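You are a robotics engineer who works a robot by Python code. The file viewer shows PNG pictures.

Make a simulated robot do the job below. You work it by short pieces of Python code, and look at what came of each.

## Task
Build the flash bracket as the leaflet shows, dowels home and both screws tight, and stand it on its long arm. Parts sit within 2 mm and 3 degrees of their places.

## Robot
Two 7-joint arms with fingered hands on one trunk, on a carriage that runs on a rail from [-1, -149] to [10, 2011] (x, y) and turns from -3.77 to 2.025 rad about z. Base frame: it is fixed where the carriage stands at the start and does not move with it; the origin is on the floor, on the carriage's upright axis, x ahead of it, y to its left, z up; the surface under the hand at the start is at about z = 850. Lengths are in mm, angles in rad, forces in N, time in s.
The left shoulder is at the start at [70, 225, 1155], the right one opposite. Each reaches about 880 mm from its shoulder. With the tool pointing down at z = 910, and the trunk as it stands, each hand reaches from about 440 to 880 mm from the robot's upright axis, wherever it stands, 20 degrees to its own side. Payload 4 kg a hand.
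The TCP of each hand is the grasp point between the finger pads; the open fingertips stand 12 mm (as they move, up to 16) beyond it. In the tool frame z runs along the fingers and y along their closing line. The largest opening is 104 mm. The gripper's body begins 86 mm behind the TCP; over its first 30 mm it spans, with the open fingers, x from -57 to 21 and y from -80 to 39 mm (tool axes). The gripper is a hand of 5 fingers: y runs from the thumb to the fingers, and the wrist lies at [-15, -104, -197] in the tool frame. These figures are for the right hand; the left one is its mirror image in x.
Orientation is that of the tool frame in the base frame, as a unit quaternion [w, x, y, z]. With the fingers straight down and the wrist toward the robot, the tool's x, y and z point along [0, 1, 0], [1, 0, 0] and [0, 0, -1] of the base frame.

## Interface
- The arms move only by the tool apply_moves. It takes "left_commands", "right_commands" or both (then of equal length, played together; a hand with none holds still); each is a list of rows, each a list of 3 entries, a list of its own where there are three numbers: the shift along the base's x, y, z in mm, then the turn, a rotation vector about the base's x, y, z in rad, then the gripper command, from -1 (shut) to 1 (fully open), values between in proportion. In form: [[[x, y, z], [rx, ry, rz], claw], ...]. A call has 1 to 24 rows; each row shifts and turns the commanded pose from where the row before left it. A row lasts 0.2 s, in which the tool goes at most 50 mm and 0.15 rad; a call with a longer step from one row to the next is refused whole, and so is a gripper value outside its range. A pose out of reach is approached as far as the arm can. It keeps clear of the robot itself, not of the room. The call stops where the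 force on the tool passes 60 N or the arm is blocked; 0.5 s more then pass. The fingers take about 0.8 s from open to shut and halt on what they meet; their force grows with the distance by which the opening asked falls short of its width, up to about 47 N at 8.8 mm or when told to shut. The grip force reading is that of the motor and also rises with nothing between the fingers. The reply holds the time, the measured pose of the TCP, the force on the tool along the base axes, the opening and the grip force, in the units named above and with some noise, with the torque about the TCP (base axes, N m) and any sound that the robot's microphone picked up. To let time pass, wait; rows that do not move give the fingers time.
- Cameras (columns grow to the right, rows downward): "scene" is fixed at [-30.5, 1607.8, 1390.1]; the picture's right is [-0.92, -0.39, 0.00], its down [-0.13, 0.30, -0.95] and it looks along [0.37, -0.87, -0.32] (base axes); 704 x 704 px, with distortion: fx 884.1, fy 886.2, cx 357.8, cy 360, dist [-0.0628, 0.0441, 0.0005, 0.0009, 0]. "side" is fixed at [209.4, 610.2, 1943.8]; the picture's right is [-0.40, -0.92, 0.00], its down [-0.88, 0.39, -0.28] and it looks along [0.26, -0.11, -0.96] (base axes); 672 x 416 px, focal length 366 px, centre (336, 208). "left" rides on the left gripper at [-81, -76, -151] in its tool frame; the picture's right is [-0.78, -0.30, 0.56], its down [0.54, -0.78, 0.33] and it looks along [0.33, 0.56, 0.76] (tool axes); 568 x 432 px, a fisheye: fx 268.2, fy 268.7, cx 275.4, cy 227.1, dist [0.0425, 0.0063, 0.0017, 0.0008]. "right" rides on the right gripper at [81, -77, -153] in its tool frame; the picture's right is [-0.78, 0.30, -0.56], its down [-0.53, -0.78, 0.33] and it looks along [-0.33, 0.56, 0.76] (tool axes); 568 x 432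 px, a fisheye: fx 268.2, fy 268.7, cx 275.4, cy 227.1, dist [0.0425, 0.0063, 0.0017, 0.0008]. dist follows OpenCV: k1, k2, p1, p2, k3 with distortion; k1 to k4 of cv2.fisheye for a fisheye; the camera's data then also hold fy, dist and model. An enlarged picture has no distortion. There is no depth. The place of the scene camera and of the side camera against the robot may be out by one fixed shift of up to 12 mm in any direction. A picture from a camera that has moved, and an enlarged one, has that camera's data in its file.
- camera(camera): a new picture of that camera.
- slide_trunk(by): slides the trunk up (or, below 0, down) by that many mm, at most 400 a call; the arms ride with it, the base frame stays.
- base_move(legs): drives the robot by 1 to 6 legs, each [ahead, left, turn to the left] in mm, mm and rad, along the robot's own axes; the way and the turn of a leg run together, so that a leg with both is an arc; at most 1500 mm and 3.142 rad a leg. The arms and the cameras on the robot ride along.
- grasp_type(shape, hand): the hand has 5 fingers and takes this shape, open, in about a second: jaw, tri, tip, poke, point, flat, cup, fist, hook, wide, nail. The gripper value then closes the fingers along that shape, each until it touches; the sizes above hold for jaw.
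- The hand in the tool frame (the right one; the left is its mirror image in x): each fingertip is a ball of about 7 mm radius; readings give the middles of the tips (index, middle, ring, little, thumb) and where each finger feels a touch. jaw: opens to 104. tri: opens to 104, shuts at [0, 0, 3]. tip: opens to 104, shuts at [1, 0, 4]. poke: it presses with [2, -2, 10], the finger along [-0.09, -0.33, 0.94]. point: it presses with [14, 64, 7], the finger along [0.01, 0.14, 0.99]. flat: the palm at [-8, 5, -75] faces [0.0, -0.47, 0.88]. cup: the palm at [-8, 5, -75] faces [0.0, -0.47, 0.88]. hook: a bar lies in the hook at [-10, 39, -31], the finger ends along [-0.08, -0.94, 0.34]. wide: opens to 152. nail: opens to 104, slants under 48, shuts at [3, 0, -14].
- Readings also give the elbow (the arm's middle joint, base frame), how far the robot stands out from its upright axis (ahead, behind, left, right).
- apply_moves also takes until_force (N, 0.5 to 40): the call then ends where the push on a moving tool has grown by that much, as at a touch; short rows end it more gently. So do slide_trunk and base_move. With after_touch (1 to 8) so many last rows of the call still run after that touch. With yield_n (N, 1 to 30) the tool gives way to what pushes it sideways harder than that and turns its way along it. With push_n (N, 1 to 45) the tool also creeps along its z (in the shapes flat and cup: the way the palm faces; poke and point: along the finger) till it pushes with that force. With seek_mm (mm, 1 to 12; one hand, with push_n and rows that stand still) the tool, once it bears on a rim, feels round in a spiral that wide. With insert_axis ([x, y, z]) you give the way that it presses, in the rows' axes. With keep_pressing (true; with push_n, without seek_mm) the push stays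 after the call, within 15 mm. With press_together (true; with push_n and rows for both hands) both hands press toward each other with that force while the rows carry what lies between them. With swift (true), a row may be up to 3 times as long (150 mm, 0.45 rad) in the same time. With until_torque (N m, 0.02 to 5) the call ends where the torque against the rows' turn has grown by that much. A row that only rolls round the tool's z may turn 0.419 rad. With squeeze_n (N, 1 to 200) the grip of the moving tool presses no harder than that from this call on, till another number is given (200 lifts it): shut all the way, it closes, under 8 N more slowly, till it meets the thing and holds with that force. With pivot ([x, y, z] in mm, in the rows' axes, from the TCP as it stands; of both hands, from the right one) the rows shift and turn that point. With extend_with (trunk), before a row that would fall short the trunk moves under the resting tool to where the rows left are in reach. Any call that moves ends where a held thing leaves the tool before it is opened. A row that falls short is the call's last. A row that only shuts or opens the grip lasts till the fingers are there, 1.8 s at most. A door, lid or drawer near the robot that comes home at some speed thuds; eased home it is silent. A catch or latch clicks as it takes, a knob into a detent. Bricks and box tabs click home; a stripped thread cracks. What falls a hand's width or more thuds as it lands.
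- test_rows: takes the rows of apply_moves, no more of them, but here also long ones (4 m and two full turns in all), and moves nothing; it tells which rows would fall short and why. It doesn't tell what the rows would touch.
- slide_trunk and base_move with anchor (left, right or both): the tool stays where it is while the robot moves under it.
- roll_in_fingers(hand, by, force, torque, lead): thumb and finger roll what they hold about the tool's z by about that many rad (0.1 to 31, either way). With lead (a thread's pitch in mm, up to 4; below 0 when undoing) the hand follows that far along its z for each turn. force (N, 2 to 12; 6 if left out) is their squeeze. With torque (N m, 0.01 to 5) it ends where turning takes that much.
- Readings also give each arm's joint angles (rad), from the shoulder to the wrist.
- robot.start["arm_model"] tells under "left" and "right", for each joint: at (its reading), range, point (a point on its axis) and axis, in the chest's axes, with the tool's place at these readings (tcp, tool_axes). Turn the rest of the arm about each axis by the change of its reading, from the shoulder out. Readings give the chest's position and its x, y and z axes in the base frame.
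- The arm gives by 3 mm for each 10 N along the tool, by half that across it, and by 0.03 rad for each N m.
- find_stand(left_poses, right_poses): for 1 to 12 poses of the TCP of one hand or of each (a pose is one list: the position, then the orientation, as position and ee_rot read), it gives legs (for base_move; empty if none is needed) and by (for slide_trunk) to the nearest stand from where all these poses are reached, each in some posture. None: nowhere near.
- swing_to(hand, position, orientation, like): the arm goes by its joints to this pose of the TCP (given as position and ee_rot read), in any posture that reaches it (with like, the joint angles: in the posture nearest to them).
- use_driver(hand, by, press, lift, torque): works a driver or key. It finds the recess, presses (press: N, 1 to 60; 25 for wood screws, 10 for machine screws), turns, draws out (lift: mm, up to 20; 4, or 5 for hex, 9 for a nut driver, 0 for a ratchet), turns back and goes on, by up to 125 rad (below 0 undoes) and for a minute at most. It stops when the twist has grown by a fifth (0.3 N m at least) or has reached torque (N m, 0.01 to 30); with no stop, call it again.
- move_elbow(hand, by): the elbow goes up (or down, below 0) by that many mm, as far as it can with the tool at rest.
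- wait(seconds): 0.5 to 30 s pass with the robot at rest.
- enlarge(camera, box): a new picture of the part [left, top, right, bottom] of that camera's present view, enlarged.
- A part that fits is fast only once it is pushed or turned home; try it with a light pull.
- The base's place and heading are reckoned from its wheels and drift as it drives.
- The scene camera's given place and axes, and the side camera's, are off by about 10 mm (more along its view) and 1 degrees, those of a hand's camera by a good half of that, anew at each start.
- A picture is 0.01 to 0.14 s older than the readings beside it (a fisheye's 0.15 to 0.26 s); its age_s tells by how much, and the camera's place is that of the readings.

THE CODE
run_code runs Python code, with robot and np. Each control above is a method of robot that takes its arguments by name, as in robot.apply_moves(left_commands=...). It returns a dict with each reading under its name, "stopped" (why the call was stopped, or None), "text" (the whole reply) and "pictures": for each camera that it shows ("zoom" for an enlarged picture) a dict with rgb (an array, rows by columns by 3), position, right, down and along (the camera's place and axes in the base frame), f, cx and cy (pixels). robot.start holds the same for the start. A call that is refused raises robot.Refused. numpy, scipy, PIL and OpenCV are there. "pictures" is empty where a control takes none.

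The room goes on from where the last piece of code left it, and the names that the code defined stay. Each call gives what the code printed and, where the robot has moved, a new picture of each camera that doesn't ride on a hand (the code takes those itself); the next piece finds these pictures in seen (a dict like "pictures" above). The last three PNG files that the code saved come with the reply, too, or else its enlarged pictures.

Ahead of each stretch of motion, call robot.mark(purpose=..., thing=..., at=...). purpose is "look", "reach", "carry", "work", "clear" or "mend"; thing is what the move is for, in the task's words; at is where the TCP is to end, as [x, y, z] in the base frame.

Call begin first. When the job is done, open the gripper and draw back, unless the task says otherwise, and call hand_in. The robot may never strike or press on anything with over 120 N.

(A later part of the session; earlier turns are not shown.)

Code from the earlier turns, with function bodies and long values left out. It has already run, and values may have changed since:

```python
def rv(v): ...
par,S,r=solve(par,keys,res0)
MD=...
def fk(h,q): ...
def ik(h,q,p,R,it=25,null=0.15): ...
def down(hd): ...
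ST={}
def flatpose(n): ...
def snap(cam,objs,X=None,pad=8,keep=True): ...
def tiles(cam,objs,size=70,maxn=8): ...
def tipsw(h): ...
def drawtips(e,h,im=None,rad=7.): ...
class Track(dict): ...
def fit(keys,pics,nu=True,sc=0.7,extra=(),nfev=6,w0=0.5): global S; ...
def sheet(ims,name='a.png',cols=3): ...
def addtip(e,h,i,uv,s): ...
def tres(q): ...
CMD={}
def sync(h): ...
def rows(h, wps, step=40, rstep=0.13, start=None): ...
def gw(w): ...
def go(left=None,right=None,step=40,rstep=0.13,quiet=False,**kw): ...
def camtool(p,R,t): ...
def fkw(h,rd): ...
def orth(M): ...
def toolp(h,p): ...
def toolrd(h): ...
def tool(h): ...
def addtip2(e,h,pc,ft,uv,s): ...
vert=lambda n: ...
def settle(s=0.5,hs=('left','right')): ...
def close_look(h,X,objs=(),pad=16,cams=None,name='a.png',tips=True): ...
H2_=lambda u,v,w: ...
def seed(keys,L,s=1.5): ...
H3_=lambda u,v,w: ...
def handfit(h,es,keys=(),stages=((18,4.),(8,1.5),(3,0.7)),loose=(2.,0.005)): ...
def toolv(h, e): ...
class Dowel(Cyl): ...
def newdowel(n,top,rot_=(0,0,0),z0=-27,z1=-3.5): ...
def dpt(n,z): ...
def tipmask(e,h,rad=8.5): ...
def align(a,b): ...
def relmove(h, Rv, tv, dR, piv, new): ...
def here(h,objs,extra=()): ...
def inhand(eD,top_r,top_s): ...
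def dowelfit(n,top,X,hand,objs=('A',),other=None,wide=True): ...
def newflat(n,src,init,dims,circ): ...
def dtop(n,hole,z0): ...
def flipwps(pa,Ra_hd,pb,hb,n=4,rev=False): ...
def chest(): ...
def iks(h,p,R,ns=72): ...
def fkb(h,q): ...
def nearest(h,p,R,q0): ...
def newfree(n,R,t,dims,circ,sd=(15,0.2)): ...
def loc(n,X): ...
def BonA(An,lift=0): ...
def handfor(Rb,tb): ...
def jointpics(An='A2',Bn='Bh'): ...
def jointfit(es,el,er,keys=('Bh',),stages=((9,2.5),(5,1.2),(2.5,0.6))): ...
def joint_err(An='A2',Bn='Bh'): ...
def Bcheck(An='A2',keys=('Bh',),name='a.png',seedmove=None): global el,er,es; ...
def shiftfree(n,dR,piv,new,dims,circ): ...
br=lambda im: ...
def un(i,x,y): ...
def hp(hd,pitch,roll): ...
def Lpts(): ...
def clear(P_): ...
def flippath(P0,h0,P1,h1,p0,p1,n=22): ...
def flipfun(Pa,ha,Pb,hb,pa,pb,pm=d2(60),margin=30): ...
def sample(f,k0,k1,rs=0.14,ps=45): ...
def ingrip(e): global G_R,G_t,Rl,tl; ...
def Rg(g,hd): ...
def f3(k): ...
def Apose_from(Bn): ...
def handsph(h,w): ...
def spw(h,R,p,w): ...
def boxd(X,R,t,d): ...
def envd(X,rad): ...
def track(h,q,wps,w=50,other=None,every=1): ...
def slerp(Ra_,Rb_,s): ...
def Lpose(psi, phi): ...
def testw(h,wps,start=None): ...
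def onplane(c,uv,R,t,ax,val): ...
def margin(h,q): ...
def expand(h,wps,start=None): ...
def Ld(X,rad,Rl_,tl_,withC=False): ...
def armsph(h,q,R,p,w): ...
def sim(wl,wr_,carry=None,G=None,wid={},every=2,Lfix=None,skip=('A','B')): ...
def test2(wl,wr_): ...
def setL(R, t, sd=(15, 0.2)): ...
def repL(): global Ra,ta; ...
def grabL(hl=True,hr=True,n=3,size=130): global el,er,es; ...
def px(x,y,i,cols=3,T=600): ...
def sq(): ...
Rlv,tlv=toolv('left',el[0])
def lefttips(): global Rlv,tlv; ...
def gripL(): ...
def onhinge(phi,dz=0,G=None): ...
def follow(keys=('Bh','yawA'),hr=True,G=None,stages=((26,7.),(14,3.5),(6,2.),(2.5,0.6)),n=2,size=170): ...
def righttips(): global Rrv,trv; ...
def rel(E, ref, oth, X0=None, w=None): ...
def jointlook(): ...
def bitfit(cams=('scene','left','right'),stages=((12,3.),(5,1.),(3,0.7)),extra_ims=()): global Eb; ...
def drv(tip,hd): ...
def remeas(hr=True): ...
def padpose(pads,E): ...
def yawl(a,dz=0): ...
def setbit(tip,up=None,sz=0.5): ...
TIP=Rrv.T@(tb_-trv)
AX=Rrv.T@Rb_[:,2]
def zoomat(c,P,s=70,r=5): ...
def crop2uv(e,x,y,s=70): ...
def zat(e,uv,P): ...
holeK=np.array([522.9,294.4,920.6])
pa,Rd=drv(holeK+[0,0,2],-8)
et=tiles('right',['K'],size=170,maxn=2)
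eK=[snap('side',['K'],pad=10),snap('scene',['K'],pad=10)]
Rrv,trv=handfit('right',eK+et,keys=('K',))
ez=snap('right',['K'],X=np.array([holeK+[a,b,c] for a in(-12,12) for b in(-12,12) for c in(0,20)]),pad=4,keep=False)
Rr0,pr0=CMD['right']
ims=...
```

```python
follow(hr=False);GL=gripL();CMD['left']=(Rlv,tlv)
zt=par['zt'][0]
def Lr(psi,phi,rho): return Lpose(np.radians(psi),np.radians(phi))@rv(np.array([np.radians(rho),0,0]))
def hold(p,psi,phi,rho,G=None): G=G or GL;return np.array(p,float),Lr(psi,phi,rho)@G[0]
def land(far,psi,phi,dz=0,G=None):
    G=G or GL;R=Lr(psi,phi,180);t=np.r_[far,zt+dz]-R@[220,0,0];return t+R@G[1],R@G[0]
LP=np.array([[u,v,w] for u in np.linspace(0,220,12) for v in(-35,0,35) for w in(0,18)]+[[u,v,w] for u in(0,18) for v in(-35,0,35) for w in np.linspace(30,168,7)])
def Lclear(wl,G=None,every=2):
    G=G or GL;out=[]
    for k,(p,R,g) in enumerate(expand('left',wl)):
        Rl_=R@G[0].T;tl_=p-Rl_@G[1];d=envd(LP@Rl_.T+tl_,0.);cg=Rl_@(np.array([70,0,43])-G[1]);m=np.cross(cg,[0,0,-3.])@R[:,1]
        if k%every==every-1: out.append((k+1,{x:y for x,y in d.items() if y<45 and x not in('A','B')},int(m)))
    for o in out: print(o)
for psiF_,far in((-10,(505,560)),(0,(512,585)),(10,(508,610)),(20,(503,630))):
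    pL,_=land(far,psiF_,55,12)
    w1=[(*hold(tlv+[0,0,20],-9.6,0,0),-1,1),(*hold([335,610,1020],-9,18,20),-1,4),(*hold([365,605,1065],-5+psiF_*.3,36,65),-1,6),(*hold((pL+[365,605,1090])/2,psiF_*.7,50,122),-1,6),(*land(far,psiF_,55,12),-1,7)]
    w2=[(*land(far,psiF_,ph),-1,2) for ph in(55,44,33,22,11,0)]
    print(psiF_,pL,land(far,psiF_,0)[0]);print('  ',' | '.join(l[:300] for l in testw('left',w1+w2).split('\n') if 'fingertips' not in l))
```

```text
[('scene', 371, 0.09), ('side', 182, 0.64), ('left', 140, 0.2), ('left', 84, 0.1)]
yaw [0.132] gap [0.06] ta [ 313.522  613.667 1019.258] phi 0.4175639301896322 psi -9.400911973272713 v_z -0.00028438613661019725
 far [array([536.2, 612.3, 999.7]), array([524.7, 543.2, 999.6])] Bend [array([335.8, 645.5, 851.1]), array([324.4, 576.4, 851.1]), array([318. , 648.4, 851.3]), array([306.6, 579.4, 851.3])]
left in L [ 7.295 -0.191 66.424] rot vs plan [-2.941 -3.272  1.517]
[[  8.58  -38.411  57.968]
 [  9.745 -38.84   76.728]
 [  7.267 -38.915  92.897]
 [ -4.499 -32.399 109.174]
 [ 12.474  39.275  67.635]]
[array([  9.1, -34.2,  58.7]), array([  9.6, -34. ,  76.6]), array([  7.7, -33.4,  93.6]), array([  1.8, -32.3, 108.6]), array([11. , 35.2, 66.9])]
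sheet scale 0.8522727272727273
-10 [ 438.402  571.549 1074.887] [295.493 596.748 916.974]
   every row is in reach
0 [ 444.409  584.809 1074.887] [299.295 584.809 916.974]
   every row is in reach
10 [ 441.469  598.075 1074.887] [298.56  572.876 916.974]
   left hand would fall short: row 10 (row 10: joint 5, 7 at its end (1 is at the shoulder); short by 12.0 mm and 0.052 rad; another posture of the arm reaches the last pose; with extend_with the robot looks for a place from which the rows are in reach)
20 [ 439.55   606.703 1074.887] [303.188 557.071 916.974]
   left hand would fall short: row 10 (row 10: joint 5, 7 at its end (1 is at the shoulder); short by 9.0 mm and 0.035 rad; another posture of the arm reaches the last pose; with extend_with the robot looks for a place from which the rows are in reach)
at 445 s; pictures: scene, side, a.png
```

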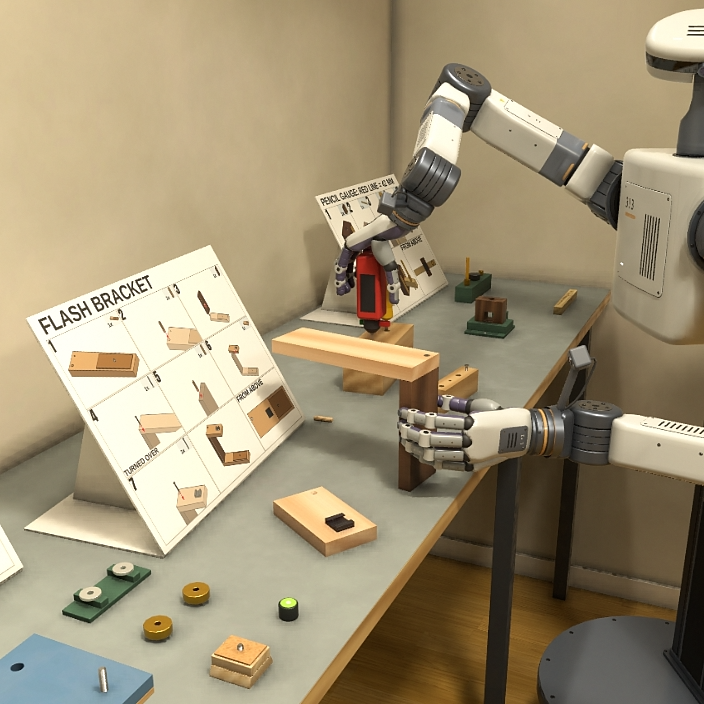

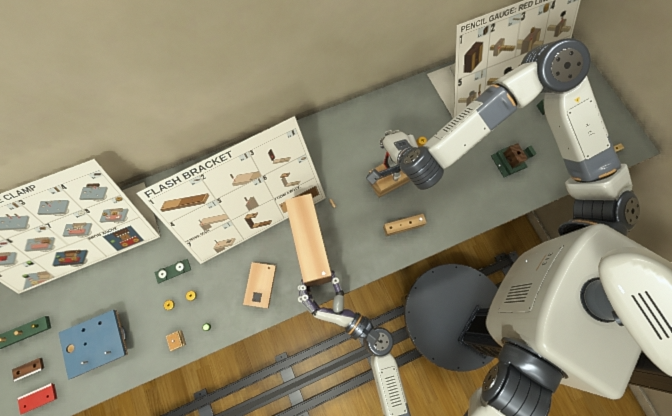

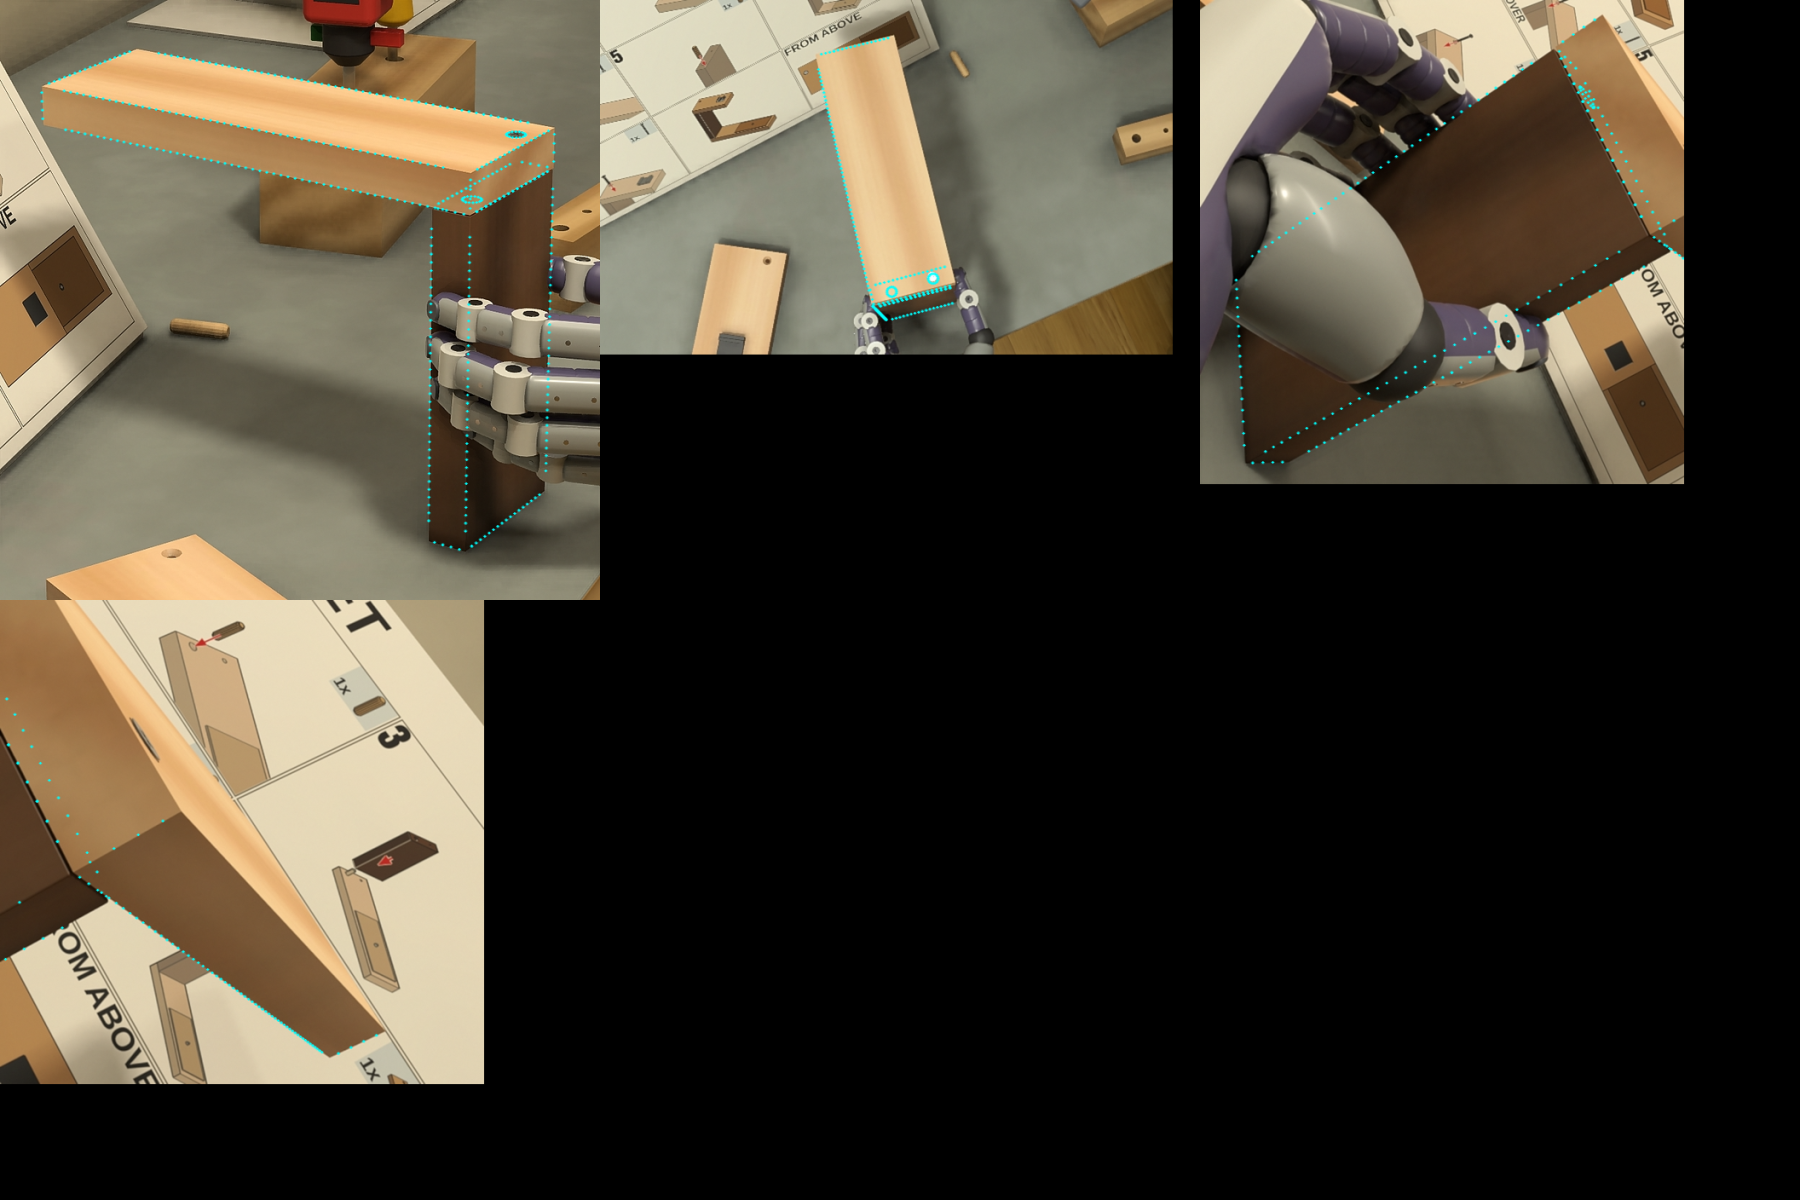

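```python
def upr(far,psi):
    R=Lr(psi,0,180);return R,np.r_[far,zt]-R@[220,0,0]
RC,tC=flatpose('C')(par);print(RC[:,0],tC)
tasks={'dowel':([524,483,855],down(np.radians(-80)),20),'C':(tC+RC@[22,0,12],down(np.radians(58.2)),90)}
for nm,(p,R,w) in tasks.items():
    Q,E=iks('left',p,R,36)
    print(nm,len(Q))
    for i in np.argsort(E[:,2])[::max(1,len(Q)//8)]:
        X,rad,el_=armsph('left',Q[i],R,p,w)
        print('  ',np.round(Q[i],2),np.round(el_),[Ld(X,rad,*upr(f,ps))[1] for ps,f in((-10,(505,560)),(0,(512,585)),(0,(512,545)),(0,(512,620)),(-10,(510,600)))])
```

```text
[-0.85   0.527  0.   ] [431.32  741.466 850.551]
dowel 36
   [ 1.09 -0.16 -0.04  0.67  0.61 -1.86 -1.64] [ 229.  463. 1011.] [23, 10, -27, 38, 54]
   [ 1.09 -0.22  0.13  0.67 -2.71  1.89  1.45] [ 235.  448. 1013.] [33, 18, -16, 48, 64]
   [ 1.1  -0.27  0.3   0.67  0.25 -1.91 -1.75] [ 241.  435. 1018.] [42, 27, -5, 57, 73]
   [ 1.16  0.04 -0.7   0.67 -1.84  1.67  1.64] [ 209.  518. 1029.] [-12, -18, -24, 7, 22]
   [ 1.2   0.08 -0.86  0.67  1.46 -1.62 -1.5 ] [ 206.  529. 1040.] [-14, -15, -16, 4, 18]
   [ 1.3   0.14 -1.2   0.67 -1.35  1.5   1.64] [ 203.  546. 1066.] [-2, 1, 1, 9, 19]
   [ 1.41  0.16 -1.55  0.67  2.13 -1.39 -1.55] [ 205.  554. 1096.] [19, 21, 21, 23, 30]
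   [ 1.52  0.14 -1.9   0.67 -0.67  1.3   1.51] [ 211.  552. 1126.] [42, 39, 39, 41, 48]
   [ 1.62  0.09 -2.24  0.67 -0.31  1.25  1.41] [ 220.  540. 1153.] [60, 56, 56, 60, 66]
C 33
   [ 0.71  0.05  0.11  1.42 -0.22 -1.51  0.26] [129. 491. 907.] [-30, -22, -3, -31, -31]
   [ 0.72  0.27 -0.16  1.42  0.02 -1.53  0.5 ] [ 88. 545. 916.] [-23, -12, 22, -29, -29]
   [ 0.79  0.48 -0.46  1.42  0.27 -1.5   0.73] [ 54. 596. 948.] [-10, 0, 37, -22, -20]
   [ 0.86  0.58 -0.63  1.42 -2.75  1.46 -2.3 ] [ 41. 619. 972.] [-3, 6, 43, -16, -15]
   [ 1.06  0.73 -1.02  1.42  0.62 -1.35  1.05] [  26.  654. 1030.] [9, 17, 49, -2, -8]
   [ 1.35  0.79 -1.5   1.42 -2.32  1.19 -1.91] [  26.  672. 1096.] [9, 17, 49, -1, -8]
   [ 1.65  0.76 -1.98  1.42 -2.13  1.01 -1.76] [  42.  672. 1164.] [9, 17, 49, -1, -8]
   [ 1.89  0.63 -2.4   1.42 -1.95  0.8  -1.62] [  70.  653. 1224.] [9, 17, 49, -1, -8]
   [ 1.95 -0.3   2.55  1.42  1.46  0.27  2.43] [ 250.  438. 1257.] [9, 17, 49, -1, -8]
at 445 s; pictures: none, as the robot has not moved
```

```python
def flipplan(psiF_,far):
    pL,_=land(far,psiF_,55,12)
    w1=[(*hold(tlv+[0,0,16],-9.5,2,0),-1,1),(*hold([330,607,1020],-9,16,18),-1,4),(*hold([355,595,1062],-6+psiF_*.3,34,58),-1,6),(*hold((pL+[365,590,1090])/2,psiF_*.7-2,48,113),-1,8),(*land(far,psiF_,55,12),-1,9)]
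    w2=[(*land(far,psiF_,ph),-1,2) for ph in(55,44,33,22,11,0)]
    return w1,w2
for psiF_,far in((0,(510,560)),(-5,(508,545)),(-3,(510,555)),(5,(510,580))):
    w1,w2=flipplan(psiF_,far)
    print(psiF_,far,land(far,psiF_,0)[0]);print('  ',' | '.join(l[:300] for l in testw('left',w1+w2).split('\n') if 'fingertips' not in l))
w1,w2=flipplan(0,(510,560))
_=sim(w1+w2,None,carry='left',G=GL,wid={'left':70,'right':84},every=3)
Lclear(w1+w2)
```

```text
0 (510, 560) [297.295 559.809 916.974]
   every row is in reach
-5 (508, 545) [296.088 563.348 916.974]
   every row is in reach
-3 (510, 555) [297.577 565.941 916.974]
   every row is in reach
5 (510, 580) [298.121 561.271 916.974]
   every row is in reach
3 hands 237 Lmin z 38.0
    l [325. 610. 994.] [ 0.05  1.09 -0.51  2.29  2.46  0.79 -0.19] e0 elb [-197.  613.  987.] L  {}
6 hands 221 Lmin z 72.0
    l [ 334.  605. 1027.] [ 0.22  1.21 -0.58  2.33  2.59  0.77 -0.48] e0 elb [-190.  637. 1026.] L  {}
9 hands 210 Lmin z 106.0
    l [ 347.  599. 1048.] [ 0.4   1.29 -0.65  2.3   2.66  0.6  -0.77] e0 elb [-185.  650. 1058.] L  {}
12 hands 180 Lmin z 81.0
    l [ 361.  592. 1065.] [ 0.64  1.32 -0.79  2.24  2.84  0.38 -1.15] e0 elb [-176.  660. 1081.] L  {}
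15 hands 150 Lmin z 59.0
    l [ 379.  585. 1072.] [ 1.28  1.34 -1.38  2.12  2.86  0.11 -1.3 ] e2 elb [-154.  674. 1126.] L  {}
18 hands 122 Lmin z 40.0
    l [ 398.  577. 1080.] [ 1.82  1.24 -1.87  1.98  2.82 -0.14 -1.38] e0 elb [-121.  681. 1176.] L  {}
21 hands 104 Lmin z 24.0
    l [ 412.  572. 1081.] [ 1.87  1.12 -1.87  1.8   2.74 -0.46 -1.5 ] e0 elb [ -83.  684. 1194.] L  {}
24 hands 95 Lmin z 14.0
    l [ 425.  567. 1078.] [ 1.88  0.97 -1.83  1.6   2.68 -0.8  -1.68] e0 elb [ -34.  682. 1208.] L  {}
27 hands 78 Lmin z 11.0
    l [ 438.  561. 1076.] [ 1.9   0.8  -1.83  1.42  2.6  -1.09 -1.86] e0 elb [  19.  669. 1227.] L  {}
30 hands 70 Lmin z 0.0
    l [ 442.  560. 1063.] [ 1.89  0.75 -1.83  1.37  2.57 -1.16 -1.94] e0 elb [  36.  664. 1228.] L  {}
33 hands 108 Lmin z -1.0
    l [ 385.  560. 1034.] [ 1.79  1.07 -1.79  1.75  2.53 -0.87 -2.17] e0 elb [ -66.  686. 1186.] L  {}
36 hands 167 Lmin z 0.0
    l [338. 560. 992.] [ 1.52  1.31 -1.7   1.94  2.7  -0.68 -2.69] e0 elb [-144.  677. 1143.] L  {}
39 hands 230 Lmin z -0.0
    l [306. 560. 937.] [ 0.42  1.33 -0.8   1.94  2.86 -0.7  -3.  ] e86 elb [-191.  651. 1070.] L  {}
40 hands 251 Lmin z 0.0
    l [297. 560. 917.] [-0.03  1.05 -0.23  1.89  2.53 -0.87 -3.  ] e57 elb [-205.  601.  976.] L  {}
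(2, {'table': 26}, 192)
(4, {}, 191)
(6, {}, 181)
(8, {}, 160)
(10, {}, 132)
(12, {}, 101)
(14, {}, 70)
(16, {'leaflet': 40}, 40)
(18, {'table': 39, 'leaflet': 36}, 11)
(20, {'table': 29, 'leaflet': 34}, -13)
(22, {'table': 19, 'leaflet': 33}, -33)
(24, {'table': 13, 'leaflet': 33}, -46)
(26, {'table': 11, 'leaflet': 31}, -51)
(28, {'table': 12, 'leaflet': 23}, -50)
(30, {'table': 0, 'leaflet': 18}, -50)
(32, {'table': 0, 'leaflet': 21}, -86)
(34, {'table': 0, 'leaflet': 24}, -119)
(36, {'table': 0, 'leaflet': 25}, -147)
(38, {'table': 0, 'leaflet': 25}, -170)
(40, {'table': 0, 'leaflet': 25}, -187)
at 445 s; pictures: scene, side
```

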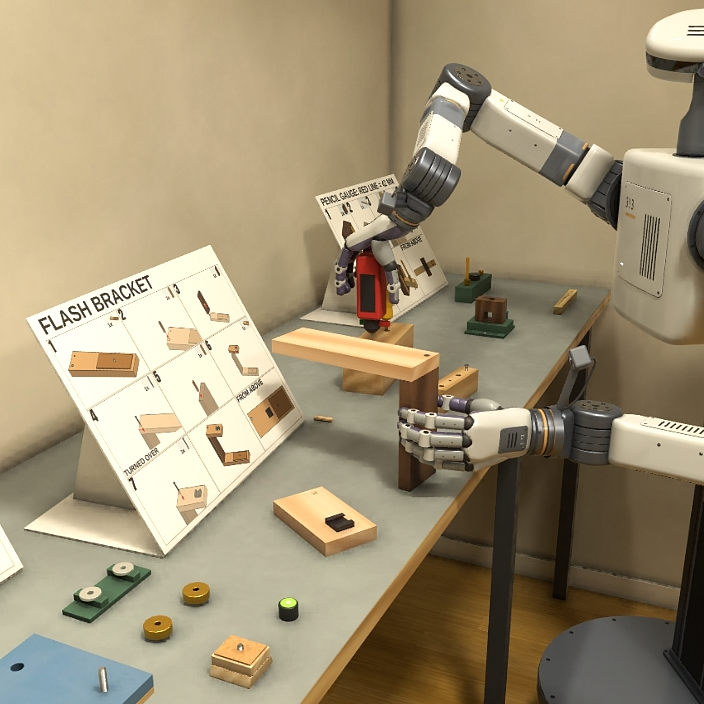

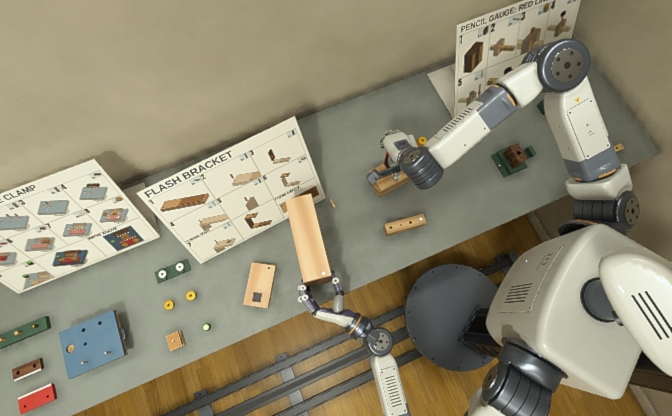

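```python
print(MD['left']['rng'])
for ph in(55,30,0):
    p,R=land((510,560),0,ph);Q,E=iks('left',p,R,36);print('phi',ph)
    for i in np.lexsort((E[:,2],Q[:,5]>0)): 
        if E[i,1]>500: print('  ',np.round(Q[i],2),np.round(E[i]))
rr,_,_=rows('left',w1[:4]);print(len(rr),robot.test_rows(left_commands=rr)['text'])
```

```text
[[-1.152  2.967]
 [-0.401  2.566]
 [-2.566  2.566]
 [ 0.035  2.513]
 [-2.862  2.862]
 [-2.007  2.007]
 [-3.002  3.002]]
phi 55
   [ 1.08  0.27 -0.19  1.37  1.38 -1.99 -1.6 ] [ 146.  580. 1012.]
   [ 1.11  0.37 -0.33  1.37  1.52 -1.87 -1.58] [ 126.  603. 1025.]
   [ 1.16  0.47 -0.49  1.37  1.65 -1.76 -1.58] [ 106.  624. 1042.]
   [ 1.22  0.56 -0.66  1.37  1.78 -1.65 -1.6 ] [  88.  642. 1064.]
   [ 1.31  0.64 -0.85  1.37  1.91 -1.54 -1.63] [  71.  655. 1091.]
   [ 1.42  0.7  -1.06  1.37  2.05 -1.43 -1.68] [  58.  665. 1120.]
   [ 1.55  0.74 -1.28  1.37  2.19 -1.34 -1.74] [  47.  670. 1152.]
   [ 1.7   0.76 -1.52  1.37  2.35 -1.25 -1.81] [  40.  671. 1184.]
   [ 1.85  0.75 -1.76  1.37  2.51 -1.18 -1.9 ] [  37.  666. 1218.]
   [ 1.98  0.72 -1.99  1.37  2.69 -1.12 -2.01] [  37.  658. 1250.]
   [ 1.08  0.27 -0.19  1.37 -1.76  1.99  1.54] [ 146.  580. 1012.]
   [ 1.11  0.37 -0.33  1.37 -1.62  1.87  1.56] [ 126.  603. 1025.]
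   [ 1.16  0.47 -0.49  1.37 -1.49  1.76  1.56] [ 106.  624. 1042.]
   [ 1.22  0.56 -0.66  1.37 -1.36  1.65  1.54] [  88.  642. 1064.]
   [ 1.31  0.64 -0.85  1.37 -1.23  1.54  1.51] [  71.  655. 1091.]
   [ 1.42  0.7  -1.06  1.37 -1.09  1.43  1.47] [  58.  665. 1120.]
   [ 1.55  0.74 -1.28  1.37 -0.95  1.34  1.4 ] [  47.  670. 1152.]
   [ 1.7   0.76 -1.52  1.37 -0.8   1.25  1.33] [  40.  671. 1184.]
   [ 1.85  0.75 -1.76  1.37 -0.63  1.18  1.24] [  37.  666. 1218.]
   [ 1.98  0.72 -1.99  1.37 -0.46  1.12  1.13] [  37.  658. 1250.]
   [ 2.1   0.67 -2.2   1.37 -0.27  1.08  1.01] [  41.  645. 1281.]
   [-1.04  2.47  0.94  1.37 -0.27  1.08  1.01] [  41.  645. 1281.]
   [ 2.2   0.6  -2.4   1.37 -0.07  1.06  0.88] [  48.  628. 1309.]
   [-0.94  2.55  0.74  1.37 -0.07  1.06  0.88] [  48.  628. 1309.]
phi 30
   [ 0.6   0.24  0.22  1.87  1.41 -1.93 -1.88] [ 64. 527. 889.]
   [ 0.57  0.38  0.12  1.87  1.52 -1.79 -1.86] [ 31. 555. 896.]
   [ 0.56  0.51  0.01  1.87  1.62 -1.64 -1.86] [ -1. 582. 910.]
   [ 0.57  0.65 -0.1   1.87  1.71 -1.5  -1.88] [-31. 607. 932.]
   [ 0.6   0.78 -0.23  1.87  1.82 -1.36 -1.9 ] [-56. 629. 960.]
   [ 0.66  0.91 -0.38  1.87  1.93 -1.22 -1.95] [-78. 649. 993.]
   [ 0.78  1.03 -0.59  1.87  2.05 -1.09 -2.01] [ -95.  664. 1031.]
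   [ 0.97  1.14 -0.87  1.87  2.19 -0.96 -2.1 ] [-106.  675. 1072.]
   [ 1.28  1.2  -1.26  1.87  2.37 -0.85 -2.22] [-111.  682. 1116.]
   [ 1.67  1.21 -1.73  1.87  2.57 -0.76 -2.38] [-111.  684. 1160.]
   [ 2.01  1.16 -2.16  1.87  2.81 -0.7  -2.57] [-104.  680. 1204.]
   [-1.13  1.98  0.98  1.87  2.81 -0.7  -2.57] [-104.  680. 1204.]
   [-0.65  2.45  0.14  1.87 -2.44 -0.82  2.88] [ -26.  623. 1347.]
   [ 0.6   0.24  0.22  1.87 -1.73  1.93  1.26] [ 64. 527. 889.]
   [ 0.57  0.38  0.12  1.87 -1.62  1.79  1.28] [ 31. 555. 896.]
   [ 0.56  0.51  0.01  1.87 -1.53  1.64  1.28] [ -1. 582. 910.]
   [ 0.57  0.65 -0.1   1.87 -1.43  1.5   1.27] [-31. 607. 932.]
   [ 0.6   0.78 -0.23  1.87 -1.33  1.36  1.24] [-56. 629. 960.]
   [ 0.66  0.91 -0.38  1.87 -1.22  1.22  1.19] [-78. 649. 993.]
   [ 0.78  1.03 -0.59  1.87 -1.09  1.09  1.13] [ -95.  664. 1031.]
   [ 0.97  1.14 -0.87  1.87 -0.95  0.96  1.04] [-106.  675. 1072.]
   [ 1.28  1.2  -1.26  1.87 -0.78  0.85  0.92] [-111.  682. 1116.]
   [ 1.67  1.21 -1.73  1.87 -0.57  0.76  0.77] [-111.  684. 1160.]
   [ 2.01  1.16 -2.16  1.87 -0.33  0.7   0.57] [-104.  680. 1204.]
   [-1.13  1.98  0.98  1.87 -0.33  0.7   0.57] [-104.  680. 1204.]
   [ 2.24  1.07 -2.47  1.87 -0.06  0.67  0.35] [ -92.  672. 1245.]
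   [-0.9   2.07  0.67  1.87 -0.06  0.67  0.35] [ -92.  672. 1245.]
   [-0.77  2.19  0.44  1.87  0.22  0.69  0.12] [ -75.  660. 1284.]
   [-0.69  2.32  0.27  1.87  0.48  0.74 -0.09] [ -52.  643. 1318.]
   [-0.65  2.45  0.14  1.87  0.7   0.82 -0.26] [ -26.  623. 1347.]
phi 0
   [-0.05  0.56  0.18  1.89  2.   -1.27 -2.78] [-153.  505.  863.]
   [-0.07  0.7   0.08  1.89  2.12 -1.14 -2.85] [-176.  533.  890.]
   [-0.08  0.83 -0.02  1.89  2.26 -1.03 -2.95] [-192.  561.  920.]
   [ 0.15  1.23 -0.55  1.89  2.85 -0.78  2.88] [-200.  634. 1030.]
   [ 1.63  1.31 -2.31  1.89 -2.71 -0.81  2.26] [-146.  677. 1143.]
   [-1.13  2.07  0.26  1.89 -2.32 -0.98  1.96] [ -82.  683. 1205.]
   [-1.08  2.21  0.11  1.89 -2.17 -1.1   1.86] [ -45.  678. 1228.]
   [-1.07  2.35 -0.01  1.89 -2.04 -1.22  1.78] [  -5.  669. 1246.]
   [-1.08  2.48 -0.11  1.89 -1.93 -1.35  1.72] [  35.  656. 1258.]
   [-0.05  0.56  0.18  1.89 -1.15  1.27  0.36] [-153.  505.  863.]
   [-0.07  0.7   0.08  1.89 -1.02  1.14  0.29] [-176.  533.  890.]
   [-0.08  0.83 -0.02  1.89 -0.88  1.03  0.19] [-192.  561.  920.]
   [-0.06  0.97 -0.15  1.89 -0.72  0.92  0.07] [-202.  587.  955.]
   [ 0.    1.1  -0.3   1.89 -0.52  0.84 -0.08] [-204.  612.  992.]
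   [ 0.15  1.23 -0.55  1.89 -0.3   0.78 -0.27] [-200.  634. 1030.]
   [ 0.48  1.33 -0.97  1.89 -0.05  0.75 -0.47] [-188.  652. 1069.]
   [ 1.09  1.37 -1.68  1.89  0.2   0.77 -0.68] [-170.  667. 1107.]
   [ 1.63  1.31 -2.31  1.89  0.43  0.81 -0.88] [-146.  677. 1143.]
   [-1.13  2.07  0.26  1.89  0.82  0.98 -1.18] [ -82.  683. 1205.]
   [-1.08  2.21  0.11  1.89  0.97  1.1  -1.28] [ -45.  678. 1228.]
   [-1.07  2.35 -0.01  1.89  1.1   1.22 -1.36] [  -5.  669. 1246.]
   [-1.08  2.48 -0.11  1.89  1.21  1.35 -1.42] [  35.  656. 1258.]
19 every row is in reach
left fingertips at the last pose, as now bent (base frame): [[426.0, 552.0, 1101.0], [433.0, 568.0, 1105.0], [437.0, 584.0, 1112.0], [431.0, 601.0, 1120.0], [380.0, 593.0, 1053.0]]
at 445 s; pictures: scene, side
```

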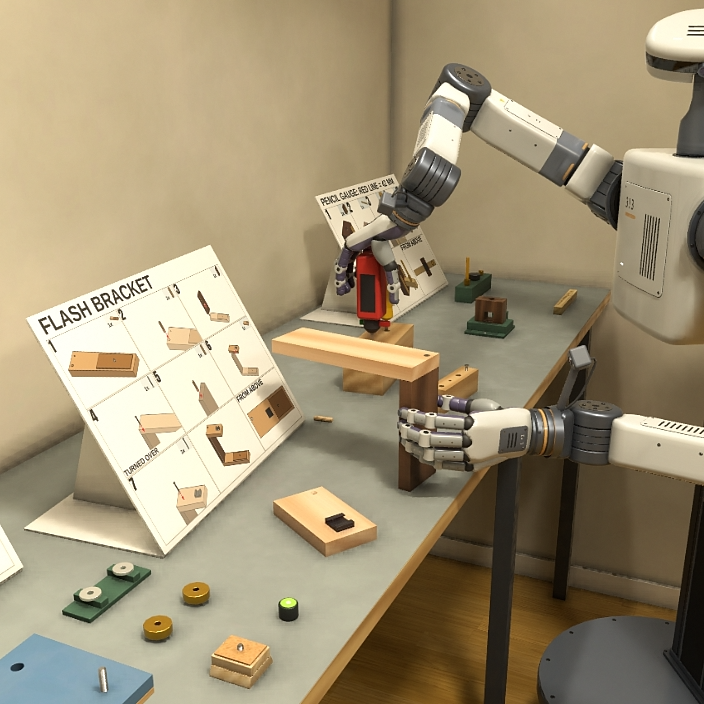

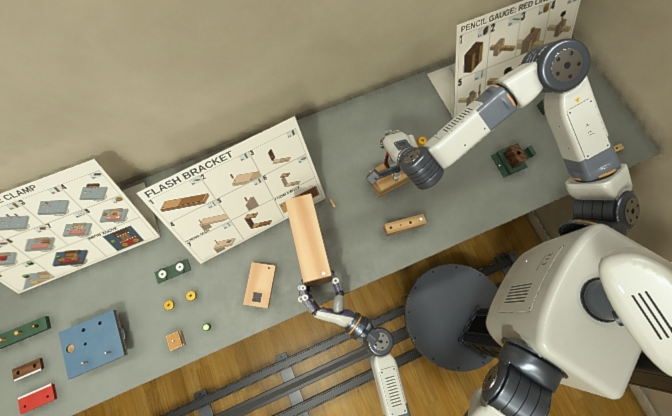

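```python
def trackq(h,wps,dzt=0,null=0.1,every=2,q0=None,start=None,G=None):
    Rc,o=chest();o=o+[0,0,dzt];q=np.array(ST[h+'_joint angles']) if q0 is None else q0;out=[]
    for k,(p,R,g) in enumerate(expand(h,wps,start)):
        q,e=ik(h,q,Rc.T@(p-o),Rc.T@R,it=7,null=null);el_=Rc@fk(h,q)[2][3]+o;s=''
        if G is not None:
            Rl_=R@G[0].T;tl_=p-Rl_@G[1];d=envd(LP@Rl_.T+tl_,0.);cg=Rl_@(np.array([70,0,43])-G[1]);s=(int(np.cross(cg,[0,0,-3.])@R[:,1]),{x:y for x,y in d.items() if y<40 and x not in('A','B')})
        if (k+1)%every==0: print(k+1,np.round(p),np.round(q,2),'e%.0f'%e,np.round(el_),s)
    return q
for dzt in(0,120):
    z0=tlv[2]+dzt
    st=(Rlv,tlv+[0,0,dzt])
    w1=[(*hold([318,610,max(z0,990)],-9,0,15),-1,2),(*hold([325,598,max(z0,1020)],-7,5,60),-1,6),(*hold([345,585,max(z0,1035)],-5,15,100),-1,6),(*hold([385,572,max(z0,1060)],-2,37,140),-1,7),(*land((510,560),0,55,12),-1,7)]
    print('trunk',dzt);q_=trackq('left',w1+w2,dzt,start=st,G=GL)
```

```text
trunk 0
2 [318. 610. 990.] [-0.07  0.96 -0.44  2.19  2.01  0.72  0.08] e0 [-204.  580.  948.] (179, {'table': 32})
4 [ 320.  606. 1000.] [-0.05  0.97 -0.45  2.14  1.74  0.69  0.1 ] e0 [-201.  584.  950.] (160, {})
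6 [ 323.  602. 1010.] [-0.02  1.   -0.47  2.09  1.5   0.69  0.13] e0 [-198.  592.  958.] (131, {})
8 [ 325.  598. 1020.] [ 0.04  1.04 -0.5   2.04  1.28  0.71  0.14] e0 [-194.  604.  971.] (92, {})
10 [ 332.  594. 1025.] [ 0.11  1.1  -0.53  2.    1.1   0.67  0.17] e0 [-189.  618.  990.] (56, {})
12 [ 338.  589. 1030.] [ 0.21  1.15 -0.58  1.98  0.91  0.63  0.21] e0 [-184.  631. 1009.] (17, {})
14 [ 345.  585. 1035.] [ 0.32  1.2  -0.64  1.96  0.72  0.59  0.26] e0 [-179.  642. 1028.] (-21, {})
16 [ 356.  581. 1042.] [ 0.56  1.25 -0.79  1.94  0.43  0.52  0.5 ] e0 [-166.  657. 1057.] (-43, {})
18 [ 368.  578. 1049.] [ 0.87  1.27 -1.    1.91  0.06  0.49  0.82] e0 [-149.  669. 1083.] (-60, {'leaflet': 39})
20 [ 379.  574. 1056.] [ 1.17  1.24 -1.2   1.87 -0.32  0.54  1.16] e0 [-127.  678. 1107.] (-73, {'table': 27, 'leaflet': 37})
22 [ 393.  570. 1062.] [ 1.36  1.16 -1.3   1.79 -0.58  0.7   1.36] e0 [ -94.  685. 1123.] (-77, {'table': 18, 'leaflet': 34})
24 [ 410.  567. 1066.] [ 1.46  1.03 -1.31  1.66 -0.72  0.91  1.43] e0 [ -50.  687. 1134.] (-74, {'table': 12, 'leaflet': 30})
26 [ 426.  563. 1071.] [ 1.54  0.89 -1.32  1.51 -0.82  1.13  1.43] e0 [  -2.  683. 1148.] (-65, {'table': 10, 'leaflet': 27})
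28 [ 442.  560. 1075.] [ 1.61  0.74 -1.34  1.36 -0.9   1.33  1.4 ] e0 [  47.  670. 1166.] (-50, {'table': 12, 'leaflet': 23})
30 [ 442.  560. 1063.] [ 1.58  0.75 -1.33  1.37 -0.92  1.32  1.39] e0 [  46.  671. 1158.] (-50, {'table': 0, 'leaflet': 18})
32 [ 403.  560. 1046.] [ 1.44  0.96 -1.24  1.64 -0.93  1.13  1.28] e0 [ -26.  685. 1128.] (-86, {'table': 0, 'leaflet': 21})
34 [ 368.  560. 1022.] [ 1.23  1.14 -1.14  1.84 -0.87  0.94  1.05] e0 [ -93.  683. 1105.] (-119, {'table': 0, 'leaflet': 24})
36 [338. 560. 992.] [ 0.96  1.28 -1.05  1.94 -0.69  0.77  0.66] e0 [-149.  671. 1094.] (-147, {'table': 0, 'leaflet': 25})
38 [314. 560. 956.] [ 0.64  1.35 -0.93  1.96 -0.38  0.69  0.1 ] e0 [-181.  659. 1085.] (-170, {'table': 0, 'leaflet': 25})
40 [297. 560. 917.] [ 0.36  1.31 -0.83  1.89 -0.12  0.76 -0.41] e0 [-192.  647. 1059.] (-187, {'table': 0, 'leaflet': 25})
trunk 120
2 [ 318.  610. 1073.] [-0.11  0.89 -0.45  2.1   1.84  0.69  0.2 ] e0 [-204.  563. 1050.] (179, {})
4 [ 320.  606. 1073.] [-0.08  0.9  -0.49  2.02  1.54  0.71  0.26] e0 [-199.  568. 1052.] (160, {})
6 [ 323.  602. 1073.] [-0.02  0.93 -0.55  1.94  1.29  0.76  0.28] e0 [-192.  579. 1058.] (131, {})
8 [ 325.  598. 1073.] [ 0.04  0.96 -0.6   1.87  1.08  0.82  0.27] e0 [-185.  590. 1067.] (92, {})
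10 [ 332.  594. 1073.] [ 0.11  1.01 -0.64  1.83  0.92  0.8   0.26] e0 [-179.  604. 1081.] (56, {})
12 [ 338.  589. 1073.] [ 0.19  1.05 -0.68  1.81  0.76  0.78  0.25] e0 [-173.  617. 1096.] (17, {})
14 [ 345.  585. 1073.] [ 0.27  1.09 -0.72  1.8   0.6   0.73  0.24] e0 [-168.  628. 1111.] (-21, {})
16 [ 356.  581. 1073.] [ 0.44  1.14 -0.83  1.79  0.39  0.65  0.37] e0 [-157.  645. 1136.] (-43, {})
18 [ 368.  578. 1073.] [ 0.65  1.17 -0.98  1.79  0.13  0.59  0.56] e0 [-142.  659. 1160.] (-60, {})
20 [ 379.  574. 1073.] [ 0.89  1.17 -1.15  1.78 -0.18  0.56  0.81] e0 [-122.  671. 1184.] (-73, {})
22 [ 393.  570. 1073.] [ 1.12  1.12 -1.3   1.73 -0.47  0.63  1.04] e0 [ -93.  679. 1203.] (-77, {'table': 29})
24 [ 410.  567. 1074.] [ 1.26  1.02 -1.37  1.63 -0.67  0.8   1.17] e0 [ -53.  683. 1215.] (-74, {'table': 20, 'leaflet': 34})
26 [ 426.  563. 1074.] [ 1.36  0.9  -1.4   1.52 -0.82  0.98  1.24] e0 [  -9.  681. 1226.] (-65, {'table': 14, 'leaflet': 29})
28 [ 442.  560. 1075.] [ 1.43  0.77 -1.42  1.4  -0.94  1.16  1.25] e0 [  36.  672. 1238.] (-50, {'table': 12, 'leaflet': 23})
30 [ 442.  560. 1063.] [ 1.39  0.77 -1.39  1.4  -0.96  1.16  1.24] e0 [  36.  671. 1228.] (-50, {'table': 0, 'leaflet': 18})
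32 [ 403.  560. 1046.] [ 1.22  0.96 -1.29  1.63 -0.96  0.98  1.08] e0 [ -34.  680. 1203.] (-86, {'table': 0, 'leaflet': 21})
34 [ 368.  560. 1022.] [ 0.99  1.11 -1.18  1.77 -0.87  0.81  0.79] e0 [ -95.  675. 1183.] (-119, {'table': 0, 'leaflet': 24})
36 [338. 560. 992.] [ 0.69  1.18 -1.04  1.81 -0.66  0.71  0.35] e0 [-140.  661. 1165.] (-147, {'table': 0, 'leaflet': 25})
38 [314. 560. 956.] [ 0.39  1.16 -0.87  1.75 -0.42  0.74 -0.13] e0 [-165.  642. 1136.] (-170, {'table': 0, 'leaflet': 25})
40 [297. 560. 917.] [ 0.19  1.04 -0.75  1.6  -0.3   0.9  -0.51] e0 [-172.  615. 1093.] (-187, {'table': 0, 'leaflet': 25})
at 445 s; pictures: none, as the robot has not moved
```

```python
wA=[(*hold(tlv+[0,0,14],-9.4,0,0),-1,1),(*hold([318,610,995],-9,0,15),-1,2),(*hold([325,598,1022],-7,6,58),-1,6),(*hold([345,585,1040],-5,18,100),-1,6),(None,None,-1,2)]
wB=[(*hold([388,572,1072],-2,42,140),-1,7),(*land((510,560),0,58,14),-1,7),(None,None,-1,3)]
q_=trackq('left',wA+wB,0,G=GL,every=3)
test2(wA,None)
print(testw('left',[w for w in wA+wB+w2 if w[0] is not None]).split('\n')[0])
robot.mark(purpose='carry',thing='bracket, turned back onto its long arm',at=[float(x) for x in land((510,560),0,0)[0]])
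r=go(left=wA)
follow(hr=False)
```

```text
3 [318. 610. 995.] [-0.06  0.97 -0.44  2.2   2.03  0.73  0.07] e0 [-203.  584.  952.] (179, {'table': 37})
6 [ 322.  604. 1008.] [-0.03  1.   -0.45  2.13  1.67  0.69  0.09] e0 [-200.  590.  957.] (149, {})
9 [ 325.  598. 1022.] [ 0.03  1.05 -0.48  2.07  1.35  0.69  0.11] e0 [-196.  605.  974.] (99, {})
12 [ 335.  592. 1031.] [ 0.16  1.15 -0.54  2.02  1.06  0.61  0.17] e0 [-190.  628. 1007.] (42, {})
15 [ 345.  585. 1040.] [ 0.35  1.24 -0.65  1.99  0.73  0.53  0.28] e0 [-182.  646. 1041.] (-17, {})
18 [ 351.  583. 1045.] [ 0.48  1.26 -0.72  1.97  0.56  0.48  0.44] e0 [-175.  653. 1055.] (-27, {})
21 [ 370.  578. 1058.] [ 1.02  1.28 -1.11  1.91 -0.06  0.47  1.02] e0 [-146.  672. 1098.] (-51, {})
24 [ 388.  572. 1072.] [ 1.42  1.19 -1.34  1.82 -0.6   0.64  1.49] e0 [-103.  684. 1132.] (-63, {'table': 24})
27 [ 416.  567. 1075.] [ 1.52  0.98 -1.34  1.6  -0.76  0.97  1.52] e0 [ -33.  686. 1145.] (-61, {'table': 15, 'leaflet': 36})
30 [ 444.  562. 1079.] [ 1.61  0.76 -1.35  1.35 -0.86  1.29  1.45] e0 [  43.  671. 1166.] (-47, {'table': 13, 'leaflet': 27})
33 [ 454.  560. 1080.] [ 1.64  0.68 -1.35  1.26 -0.91  1.39  1.42] e0 [  68.  662. 1173.] (-39, {'table': 14, 'leaflet': 24})
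17 rows: every row is in reach
every row is in reach
t 448.7 stopped: None
left [ 343.5  585.9 1038.7] y [ 0.241 -0.222  0.945] z [ 0.949 -0.152 -0.278] F [0.6, 0.1, -3.5] T [0.14, 0.18, 0.02] w 47.4 g 47.0 q [0.36, 1.251, -0.665, 1.986, 0.733, 0.539, 0.288] elb [-183.9, 644.9, 1047.9]
left_mean force: [0.09, -0.52, -2.89] | left_touch: [[-7.5, 33.0, 3.6], [10.6, 32.8, 3.8], [27.0, 32.8, -0.2], [44.0, 30.9, -6.2], [-0.3, -37.1, 1.5]] | right_mean force: [-0.06, 0.0, 0.08] | left joints allow a turn about the tool's z of: [4.189, -0.524] | stops so far: 1, the hardest at 65 N
left off cmd [-0.214  1.258 -0.572] [ 0.003  0.006 -0.005]
[('scene', 250, 0.33), ('side', 324, 0.83), ('left', 143, 0.33), ('left', 84, 0.13)]
yaw [-0.074] gap [0.06] ta [ 327.56   522.587 1029.457] phi 115.1554290653841 psi 237.05538924916823 v_z -0.9317365869821712
 far [array([547.7, 510.8, 992.5]), array([526.3, 524.6, 927.3])] Bend [array([ 382. ,  677.6, 1082.1]), array([ 360.7,  691.5, 1016.9]), array([ 365.1,  679.5, 1088. ]), array([ 343.8,  693.3, 1022.8])]
left in L [ 7.416 -0.668 66.321] rot vs plan [-3.633 -2.781  2.358]
[[  9.05  -37.479  58.759]
 [  8.844 -38.237  75.671]
 [  6.589 -39.348  92.163]
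 [ -4.492 -32.366 108.617]
 [ 13.078  38.708  68.136]]
[array([  8.5, -33.5,  57.4]), array([  9.6, -34.1,  75.4]), array([  6.4, -34.5,  92. ]), array([  1.3, -33. , 109.3]), array([11.3, 36.2, 67.4])]
sheet scale 0.8522727272727273
at 449 s; pictures: scene, side, a.png
```

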